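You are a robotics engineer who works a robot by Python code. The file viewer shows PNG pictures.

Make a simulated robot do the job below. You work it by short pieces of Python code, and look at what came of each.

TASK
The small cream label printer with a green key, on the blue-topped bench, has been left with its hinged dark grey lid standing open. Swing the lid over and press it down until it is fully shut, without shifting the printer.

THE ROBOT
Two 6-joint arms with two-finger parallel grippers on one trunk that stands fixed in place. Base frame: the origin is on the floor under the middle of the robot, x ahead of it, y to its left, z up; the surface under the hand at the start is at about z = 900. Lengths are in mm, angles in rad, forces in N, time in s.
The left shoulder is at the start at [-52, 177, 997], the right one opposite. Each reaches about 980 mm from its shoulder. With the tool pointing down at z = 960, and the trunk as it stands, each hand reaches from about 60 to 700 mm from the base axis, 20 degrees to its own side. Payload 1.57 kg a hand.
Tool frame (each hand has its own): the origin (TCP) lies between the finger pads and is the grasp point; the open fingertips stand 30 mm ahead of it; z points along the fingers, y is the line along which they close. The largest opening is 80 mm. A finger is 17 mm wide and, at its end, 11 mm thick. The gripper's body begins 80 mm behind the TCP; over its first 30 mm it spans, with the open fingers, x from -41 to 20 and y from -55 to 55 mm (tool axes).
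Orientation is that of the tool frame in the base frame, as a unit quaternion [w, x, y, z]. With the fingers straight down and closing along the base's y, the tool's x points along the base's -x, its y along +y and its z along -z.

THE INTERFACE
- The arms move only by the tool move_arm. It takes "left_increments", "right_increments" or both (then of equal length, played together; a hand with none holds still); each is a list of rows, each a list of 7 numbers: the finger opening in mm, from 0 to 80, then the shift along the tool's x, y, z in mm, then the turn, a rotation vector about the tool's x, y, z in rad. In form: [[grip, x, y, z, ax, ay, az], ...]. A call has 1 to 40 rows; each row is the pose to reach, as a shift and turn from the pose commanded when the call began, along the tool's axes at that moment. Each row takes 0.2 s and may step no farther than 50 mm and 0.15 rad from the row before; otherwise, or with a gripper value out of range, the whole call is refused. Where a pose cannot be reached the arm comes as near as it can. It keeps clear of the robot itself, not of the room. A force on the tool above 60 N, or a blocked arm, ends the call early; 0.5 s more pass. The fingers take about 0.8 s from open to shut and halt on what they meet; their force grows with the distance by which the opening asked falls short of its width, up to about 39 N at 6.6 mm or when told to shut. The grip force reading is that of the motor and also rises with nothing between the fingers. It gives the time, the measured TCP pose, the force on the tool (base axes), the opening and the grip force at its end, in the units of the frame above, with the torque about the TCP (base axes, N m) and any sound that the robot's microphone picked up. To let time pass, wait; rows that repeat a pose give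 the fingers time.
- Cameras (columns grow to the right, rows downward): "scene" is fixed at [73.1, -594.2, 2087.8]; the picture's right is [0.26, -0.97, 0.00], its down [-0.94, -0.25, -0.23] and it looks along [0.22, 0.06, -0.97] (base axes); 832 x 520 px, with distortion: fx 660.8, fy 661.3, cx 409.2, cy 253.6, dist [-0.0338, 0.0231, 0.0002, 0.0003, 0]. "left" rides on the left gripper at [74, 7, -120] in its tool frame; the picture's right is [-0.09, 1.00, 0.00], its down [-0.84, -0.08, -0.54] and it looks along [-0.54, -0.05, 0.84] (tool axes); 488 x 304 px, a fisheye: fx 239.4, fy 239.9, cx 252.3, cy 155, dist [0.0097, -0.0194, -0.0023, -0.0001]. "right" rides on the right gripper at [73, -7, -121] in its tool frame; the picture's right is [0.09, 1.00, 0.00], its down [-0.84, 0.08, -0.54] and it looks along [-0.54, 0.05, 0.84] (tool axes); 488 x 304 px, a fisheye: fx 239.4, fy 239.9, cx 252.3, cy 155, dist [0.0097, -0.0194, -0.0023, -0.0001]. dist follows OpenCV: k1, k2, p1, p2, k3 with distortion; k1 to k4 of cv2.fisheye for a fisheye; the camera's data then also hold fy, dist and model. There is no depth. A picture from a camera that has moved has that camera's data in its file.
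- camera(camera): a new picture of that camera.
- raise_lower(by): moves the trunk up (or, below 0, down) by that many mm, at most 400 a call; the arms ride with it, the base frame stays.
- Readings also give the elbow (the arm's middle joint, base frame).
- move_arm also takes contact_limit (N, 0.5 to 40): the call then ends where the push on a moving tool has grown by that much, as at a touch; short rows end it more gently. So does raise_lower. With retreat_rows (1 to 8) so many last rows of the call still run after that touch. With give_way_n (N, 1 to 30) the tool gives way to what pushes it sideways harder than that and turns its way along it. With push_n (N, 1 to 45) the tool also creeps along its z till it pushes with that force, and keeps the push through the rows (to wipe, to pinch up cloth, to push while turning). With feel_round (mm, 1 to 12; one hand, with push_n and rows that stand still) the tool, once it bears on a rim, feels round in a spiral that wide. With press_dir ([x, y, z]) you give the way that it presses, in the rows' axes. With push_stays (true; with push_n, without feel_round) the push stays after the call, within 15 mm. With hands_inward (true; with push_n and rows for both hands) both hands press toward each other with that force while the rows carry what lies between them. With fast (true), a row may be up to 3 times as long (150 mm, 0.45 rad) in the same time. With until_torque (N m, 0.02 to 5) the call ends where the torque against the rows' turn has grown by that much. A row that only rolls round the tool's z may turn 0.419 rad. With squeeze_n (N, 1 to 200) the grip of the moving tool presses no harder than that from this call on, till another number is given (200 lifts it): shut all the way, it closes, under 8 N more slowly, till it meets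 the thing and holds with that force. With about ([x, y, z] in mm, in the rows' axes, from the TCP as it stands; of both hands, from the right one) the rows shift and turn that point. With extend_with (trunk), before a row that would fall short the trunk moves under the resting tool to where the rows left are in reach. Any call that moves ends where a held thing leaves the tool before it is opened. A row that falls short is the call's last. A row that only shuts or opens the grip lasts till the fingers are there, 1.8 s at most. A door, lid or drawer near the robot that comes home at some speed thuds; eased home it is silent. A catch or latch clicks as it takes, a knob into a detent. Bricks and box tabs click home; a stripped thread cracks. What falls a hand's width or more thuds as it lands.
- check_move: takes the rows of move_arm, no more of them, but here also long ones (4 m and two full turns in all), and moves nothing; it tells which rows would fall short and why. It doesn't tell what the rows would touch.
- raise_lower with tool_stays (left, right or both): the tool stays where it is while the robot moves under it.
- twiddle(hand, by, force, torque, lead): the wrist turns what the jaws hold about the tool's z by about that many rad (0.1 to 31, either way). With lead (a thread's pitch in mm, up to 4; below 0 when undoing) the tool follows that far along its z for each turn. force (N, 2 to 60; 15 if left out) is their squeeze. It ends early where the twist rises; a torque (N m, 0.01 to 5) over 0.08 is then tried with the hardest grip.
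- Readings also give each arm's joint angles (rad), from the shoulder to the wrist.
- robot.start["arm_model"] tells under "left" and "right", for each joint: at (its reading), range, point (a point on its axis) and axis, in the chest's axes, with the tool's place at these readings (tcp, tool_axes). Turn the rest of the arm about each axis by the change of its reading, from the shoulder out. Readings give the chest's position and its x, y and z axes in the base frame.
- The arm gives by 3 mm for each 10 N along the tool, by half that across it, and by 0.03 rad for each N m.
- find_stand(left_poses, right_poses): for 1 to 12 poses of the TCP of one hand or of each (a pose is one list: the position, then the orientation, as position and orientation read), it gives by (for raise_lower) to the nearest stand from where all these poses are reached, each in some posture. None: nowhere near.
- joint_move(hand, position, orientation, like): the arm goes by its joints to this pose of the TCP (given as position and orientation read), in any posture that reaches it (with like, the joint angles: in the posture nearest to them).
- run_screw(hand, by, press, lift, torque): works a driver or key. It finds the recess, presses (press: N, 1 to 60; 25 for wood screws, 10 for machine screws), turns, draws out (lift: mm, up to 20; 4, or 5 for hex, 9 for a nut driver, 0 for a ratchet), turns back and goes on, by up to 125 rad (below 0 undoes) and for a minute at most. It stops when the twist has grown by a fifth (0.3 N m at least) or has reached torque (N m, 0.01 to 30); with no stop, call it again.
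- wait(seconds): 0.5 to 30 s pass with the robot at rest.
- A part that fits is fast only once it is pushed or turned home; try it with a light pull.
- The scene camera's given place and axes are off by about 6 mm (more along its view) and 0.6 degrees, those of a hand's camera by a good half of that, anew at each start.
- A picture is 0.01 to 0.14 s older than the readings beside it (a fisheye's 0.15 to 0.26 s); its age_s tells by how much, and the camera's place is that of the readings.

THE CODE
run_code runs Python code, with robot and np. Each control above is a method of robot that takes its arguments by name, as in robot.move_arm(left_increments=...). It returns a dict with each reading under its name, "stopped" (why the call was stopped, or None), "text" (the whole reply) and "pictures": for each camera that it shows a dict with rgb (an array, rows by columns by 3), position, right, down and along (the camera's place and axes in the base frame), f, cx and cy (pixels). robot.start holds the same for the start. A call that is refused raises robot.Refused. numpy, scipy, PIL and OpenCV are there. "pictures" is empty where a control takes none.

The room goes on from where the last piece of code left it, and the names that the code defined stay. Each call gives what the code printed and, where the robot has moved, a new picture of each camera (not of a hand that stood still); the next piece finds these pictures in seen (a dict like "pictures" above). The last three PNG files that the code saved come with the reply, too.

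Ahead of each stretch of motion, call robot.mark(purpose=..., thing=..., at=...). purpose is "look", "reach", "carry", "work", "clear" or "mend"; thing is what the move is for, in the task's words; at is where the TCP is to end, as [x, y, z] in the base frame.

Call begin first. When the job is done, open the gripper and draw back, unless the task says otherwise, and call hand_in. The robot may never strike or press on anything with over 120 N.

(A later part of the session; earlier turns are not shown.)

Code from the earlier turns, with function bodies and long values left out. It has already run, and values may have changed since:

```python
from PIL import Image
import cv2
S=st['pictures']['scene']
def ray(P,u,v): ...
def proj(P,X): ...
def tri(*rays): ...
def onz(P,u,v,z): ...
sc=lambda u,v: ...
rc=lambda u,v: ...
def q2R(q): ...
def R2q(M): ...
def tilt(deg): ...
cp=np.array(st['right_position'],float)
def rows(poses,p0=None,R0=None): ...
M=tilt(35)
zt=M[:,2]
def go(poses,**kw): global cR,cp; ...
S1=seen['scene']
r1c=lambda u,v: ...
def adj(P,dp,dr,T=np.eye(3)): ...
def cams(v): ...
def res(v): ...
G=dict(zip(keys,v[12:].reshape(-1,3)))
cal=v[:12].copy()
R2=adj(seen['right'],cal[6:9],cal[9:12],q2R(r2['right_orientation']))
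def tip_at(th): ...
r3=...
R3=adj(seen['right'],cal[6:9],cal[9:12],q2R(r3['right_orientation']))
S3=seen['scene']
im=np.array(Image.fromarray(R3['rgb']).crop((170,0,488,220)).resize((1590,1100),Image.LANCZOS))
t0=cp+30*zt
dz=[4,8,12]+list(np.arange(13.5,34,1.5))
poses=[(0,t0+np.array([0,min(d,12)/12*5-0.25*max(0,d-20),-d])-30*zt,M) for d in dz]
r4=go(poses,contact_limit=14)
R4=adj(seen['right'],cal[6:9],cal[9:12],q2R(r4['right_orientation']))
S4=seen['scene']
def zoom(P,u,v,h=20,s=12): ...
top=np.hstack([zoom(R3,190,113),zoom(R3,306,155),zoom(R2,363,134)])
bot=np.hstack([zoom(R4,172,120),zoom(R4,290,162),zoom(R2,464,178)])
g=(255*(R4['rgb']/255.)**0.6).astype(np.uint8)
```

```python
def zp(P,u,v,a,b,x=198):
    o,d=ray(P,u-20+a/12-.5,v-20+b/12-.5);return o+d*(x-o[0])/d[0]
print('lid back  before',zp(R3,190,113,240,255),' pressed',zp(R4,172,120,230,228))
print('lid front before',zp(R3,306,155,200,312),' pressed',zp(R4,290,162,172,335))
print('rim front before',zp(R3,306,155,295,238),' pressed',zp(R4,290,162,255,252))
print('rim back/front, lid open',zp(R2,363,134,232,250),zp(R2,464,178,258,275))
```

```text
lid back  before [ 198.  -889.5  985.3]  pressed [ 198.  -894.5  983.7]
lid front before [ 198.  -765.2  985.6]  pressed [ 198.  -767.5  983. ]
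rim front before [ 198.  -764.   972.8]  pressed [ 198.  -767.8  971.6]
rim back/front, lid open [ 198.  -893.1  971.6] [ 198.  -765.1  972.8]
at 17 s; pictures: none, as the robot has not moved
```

```python
def shift(A,Bp,box):
    a=cv2.cvtColor(A['rgb'],cv2.COLOR_RGB2GRAY).astype(np.float32);b=cv2.cvtColor(Bp['rgb'],cv2.COLOR_RGB2GRAY).astype(np.float32)
    x0,y0,x1,y1=box;W=np.array([[1,0,x0],[0,1,y0]],np.float32)
    c,W=cv2.findTransformECC(a[y0:y1,x0:x1].copy(),b,W,cv2.MOTION_TRANSLATION,(3,100,1e-5),None,3)
    return round(c,3),round(float(W[0,2]-x0),2),round(float(W[1,2]-y0),2)
for n,P in(('S1',S1),('S3',S3),('S4',S4)):print(n,shift(S,P,(455,412,478,435)),shift(S,P,(436,388,456,408)))
c=robot.camera(camera='right');R5=adj(c['pictures']['right'],cal[6:9],cal[9:12],q2R(r4['right_orientation']))
print(R5['position'],R4['position'],shift(R4,R5,(330,125,370,165)))
print('speck',proj(R4,G['speck1']),(150+1447/5-.5,998/5-.5),'led',proj(R4,G['led']),(150+995/5-.5,727/5-.5))
print('speck',proj(R3,G['speck2']),(170+50/5-.5,676/5-.5),proj(R4,G['speck2']),(150+96/5-.5,688/5-.5))
```

```text
S1 (0.999, 0.05, 0.04) (0.892, 1.12, 1.84)
S3 (0.996, 0.15, 0.07) (0.999, -0.19, -0.17)
S4 (0.996, 0.05, 0.14) (0.996, 0.17, -0.12)
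[  99.6 -712.9 1112.9] [  99.6 -712.9 1112.9] (1.0, 0.01, -0.0)
speck [[326.5 167.3]] (438.9, 199.1) led [[346.2 145.8]] (348.5, 144.9)
speck [[177.7 133.8]] (179.5, 134.7) [[168.6 138.2]] (168.7, 137.1)
at 17 s; pictures: none, as the robot has not moved
```

```python
B=np.array([cp,cp+[0,10,90],cp+[0,130,170]],float)
N=9;poses=[]
for i in range(1,N+1):
    t=i/N;s=t*t*(3-2*t)
    poses.append((float(np.clip((i-3)*20,0,80)),(1-s)**2*B[0]+2*s*(1-s)*B[1]+s*s*B[2],M))
robot.mark(purpose="clear",thing="label printer's lid",at=[float(v) for v in B[2]])
r5=go(poses)
S5=robot.camera(camera='scene')['pictures']['scene'];R5=robot.camera(camera='right')['pictures']['right']
print('printer',shift(S,S5,(455,412,478,435)),'lid front vs pressed',shift(S4,S5,(503,415,528,442)))
Image.fromarray(S5['rgb']).crop((420,310,720,510)).resize((1500,1000),Image.LANCZOS).save('a.png')
Image.fromarray(R5['rgb']).crop((140,0,440,180)).resize((1500,900),Image.LANCZOS).save('b.png')
```

```text
time: 19.0
left_position: [411.0, -38.7, 1245.3]
left_orientation: [0.0, 0.0, 1.0, -0.001]
left_wrist_force: [0.4, 0.1, 0.3]
left_torque: [0.0, 0.02, 0.01]
left_finger_gap: 80.2
left_finger_force: 0.1
left_joint angles: [-0.501, 0.318, 0.0, 0.876, -0.066, 1.449, 0.504]
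left_elbow: [86.1, 126.8, 1306.3]
right_position: [174.6, -645.6, 1185.2]
right_orientation: [0.001, -0.002, 0.955, -0.298]
right_wrist_force: [0.2, 0.6, 0.1]
right_torque: [-0.02, -0.03, 0.01]
right_finger_gap: 79.7
right_finger_force: 0.1
right_joint angles: [1.108, -0.08, 0.0, 1.395, -0.18, 0.974, -1.014]
right_elbow: [-17.5, -151.9, 1339.2]
right joints allow a turn about the tool's z of: [4.014, -1.92]
trunk travel left (down, up): [-279.0, 49.0]
chest position: [-82.4, -0.6, 1000.1]
chest axes: [[0.9904, 0.0, -0.1385], [0.0, 1.0, 0.0], [0.1385, 0.0, 0.9904]]
printer (0.999, -0.0, 0.05) lid front vs pressed (0.996, 0.02, -0.16)
at 19 s; pictures: scene, right, a.png, b.png
```

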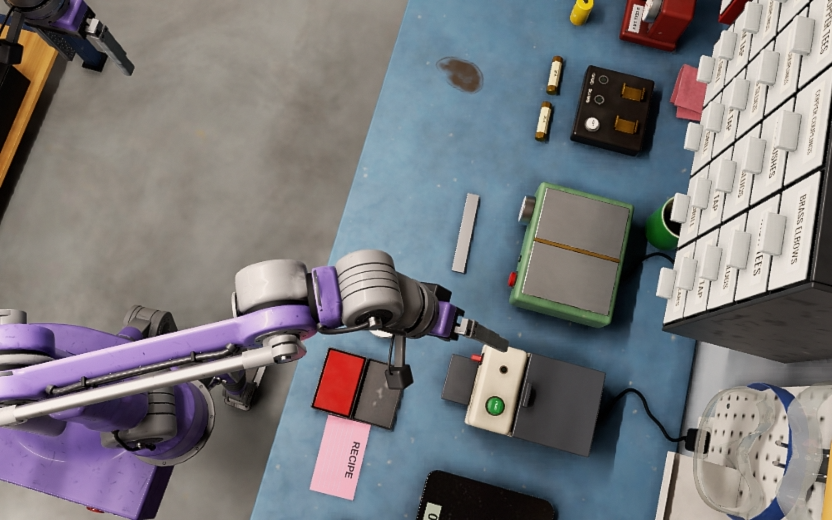

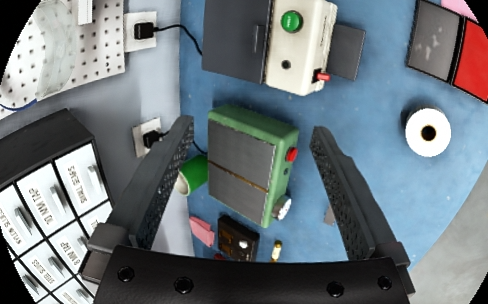

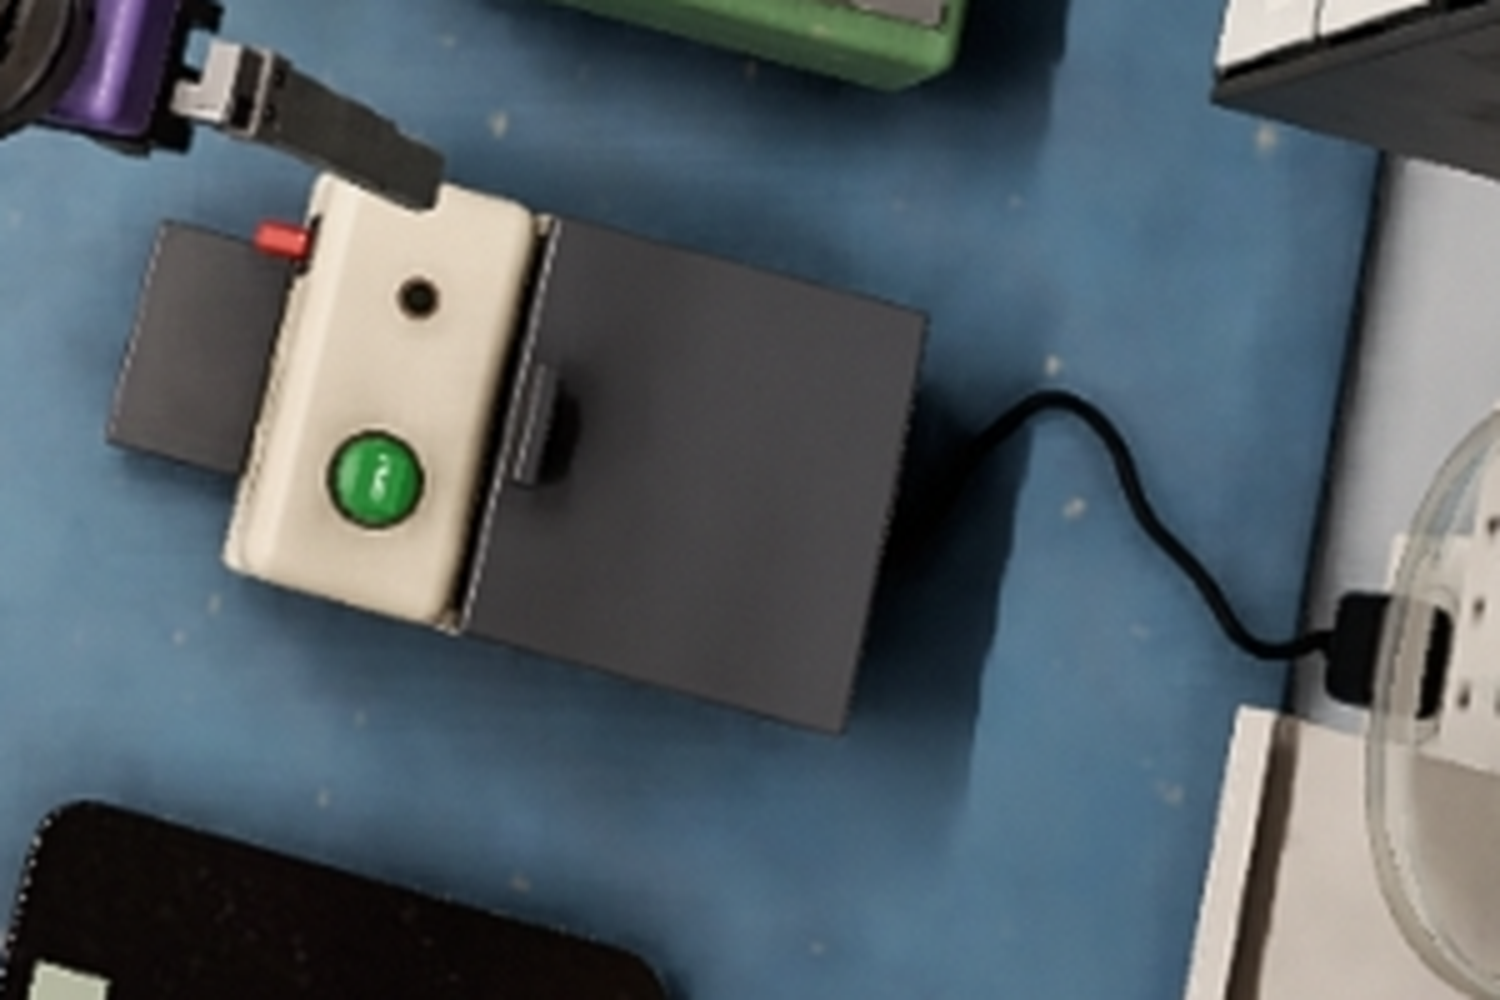

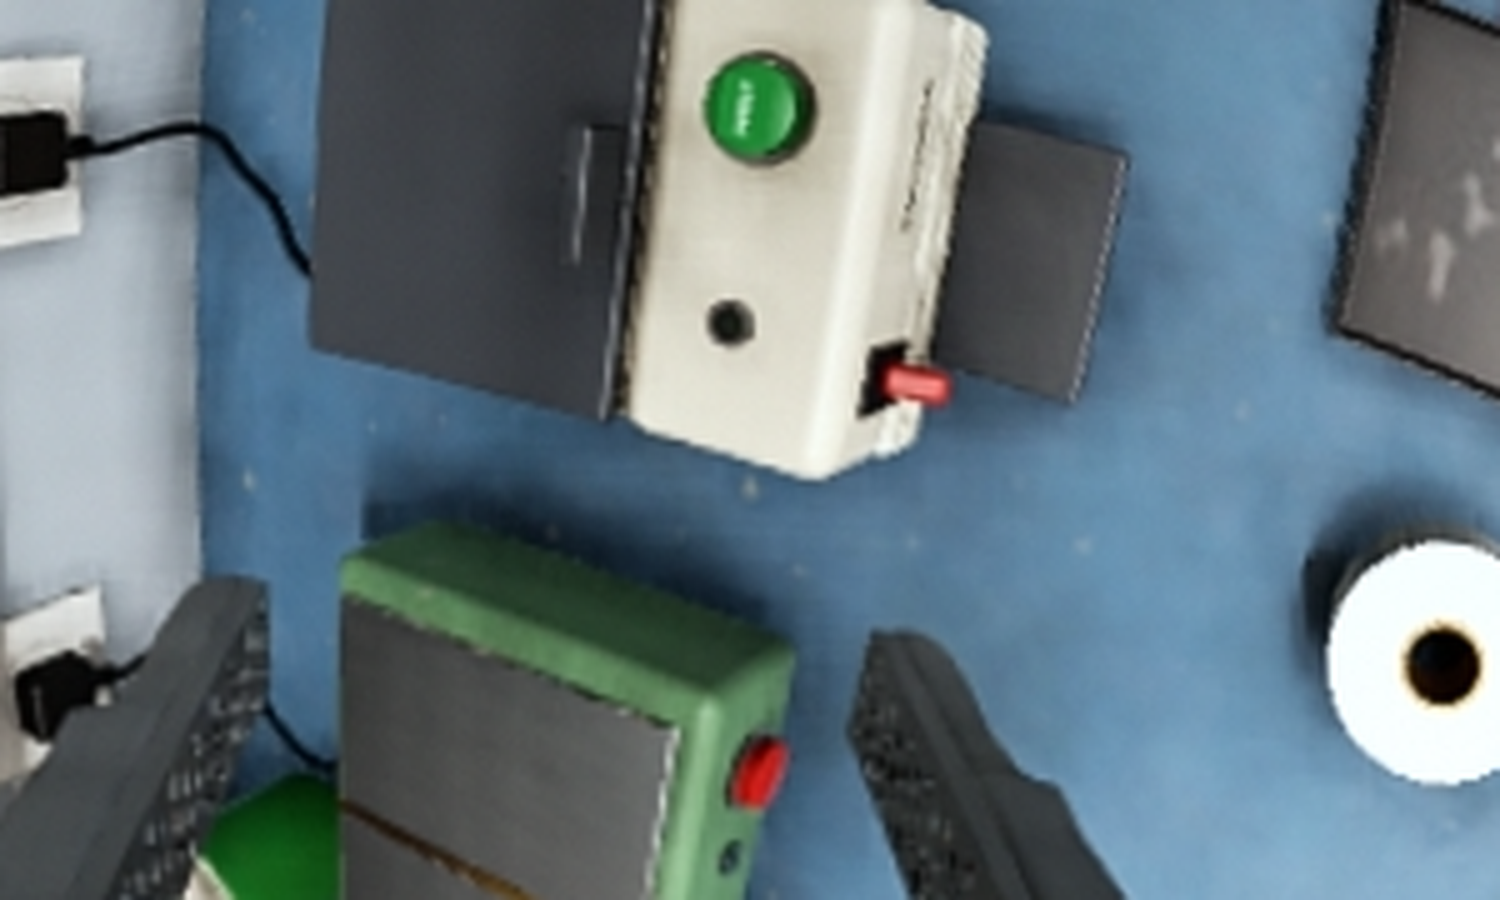

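Request:
hand_in()

```text
Handed in.
```

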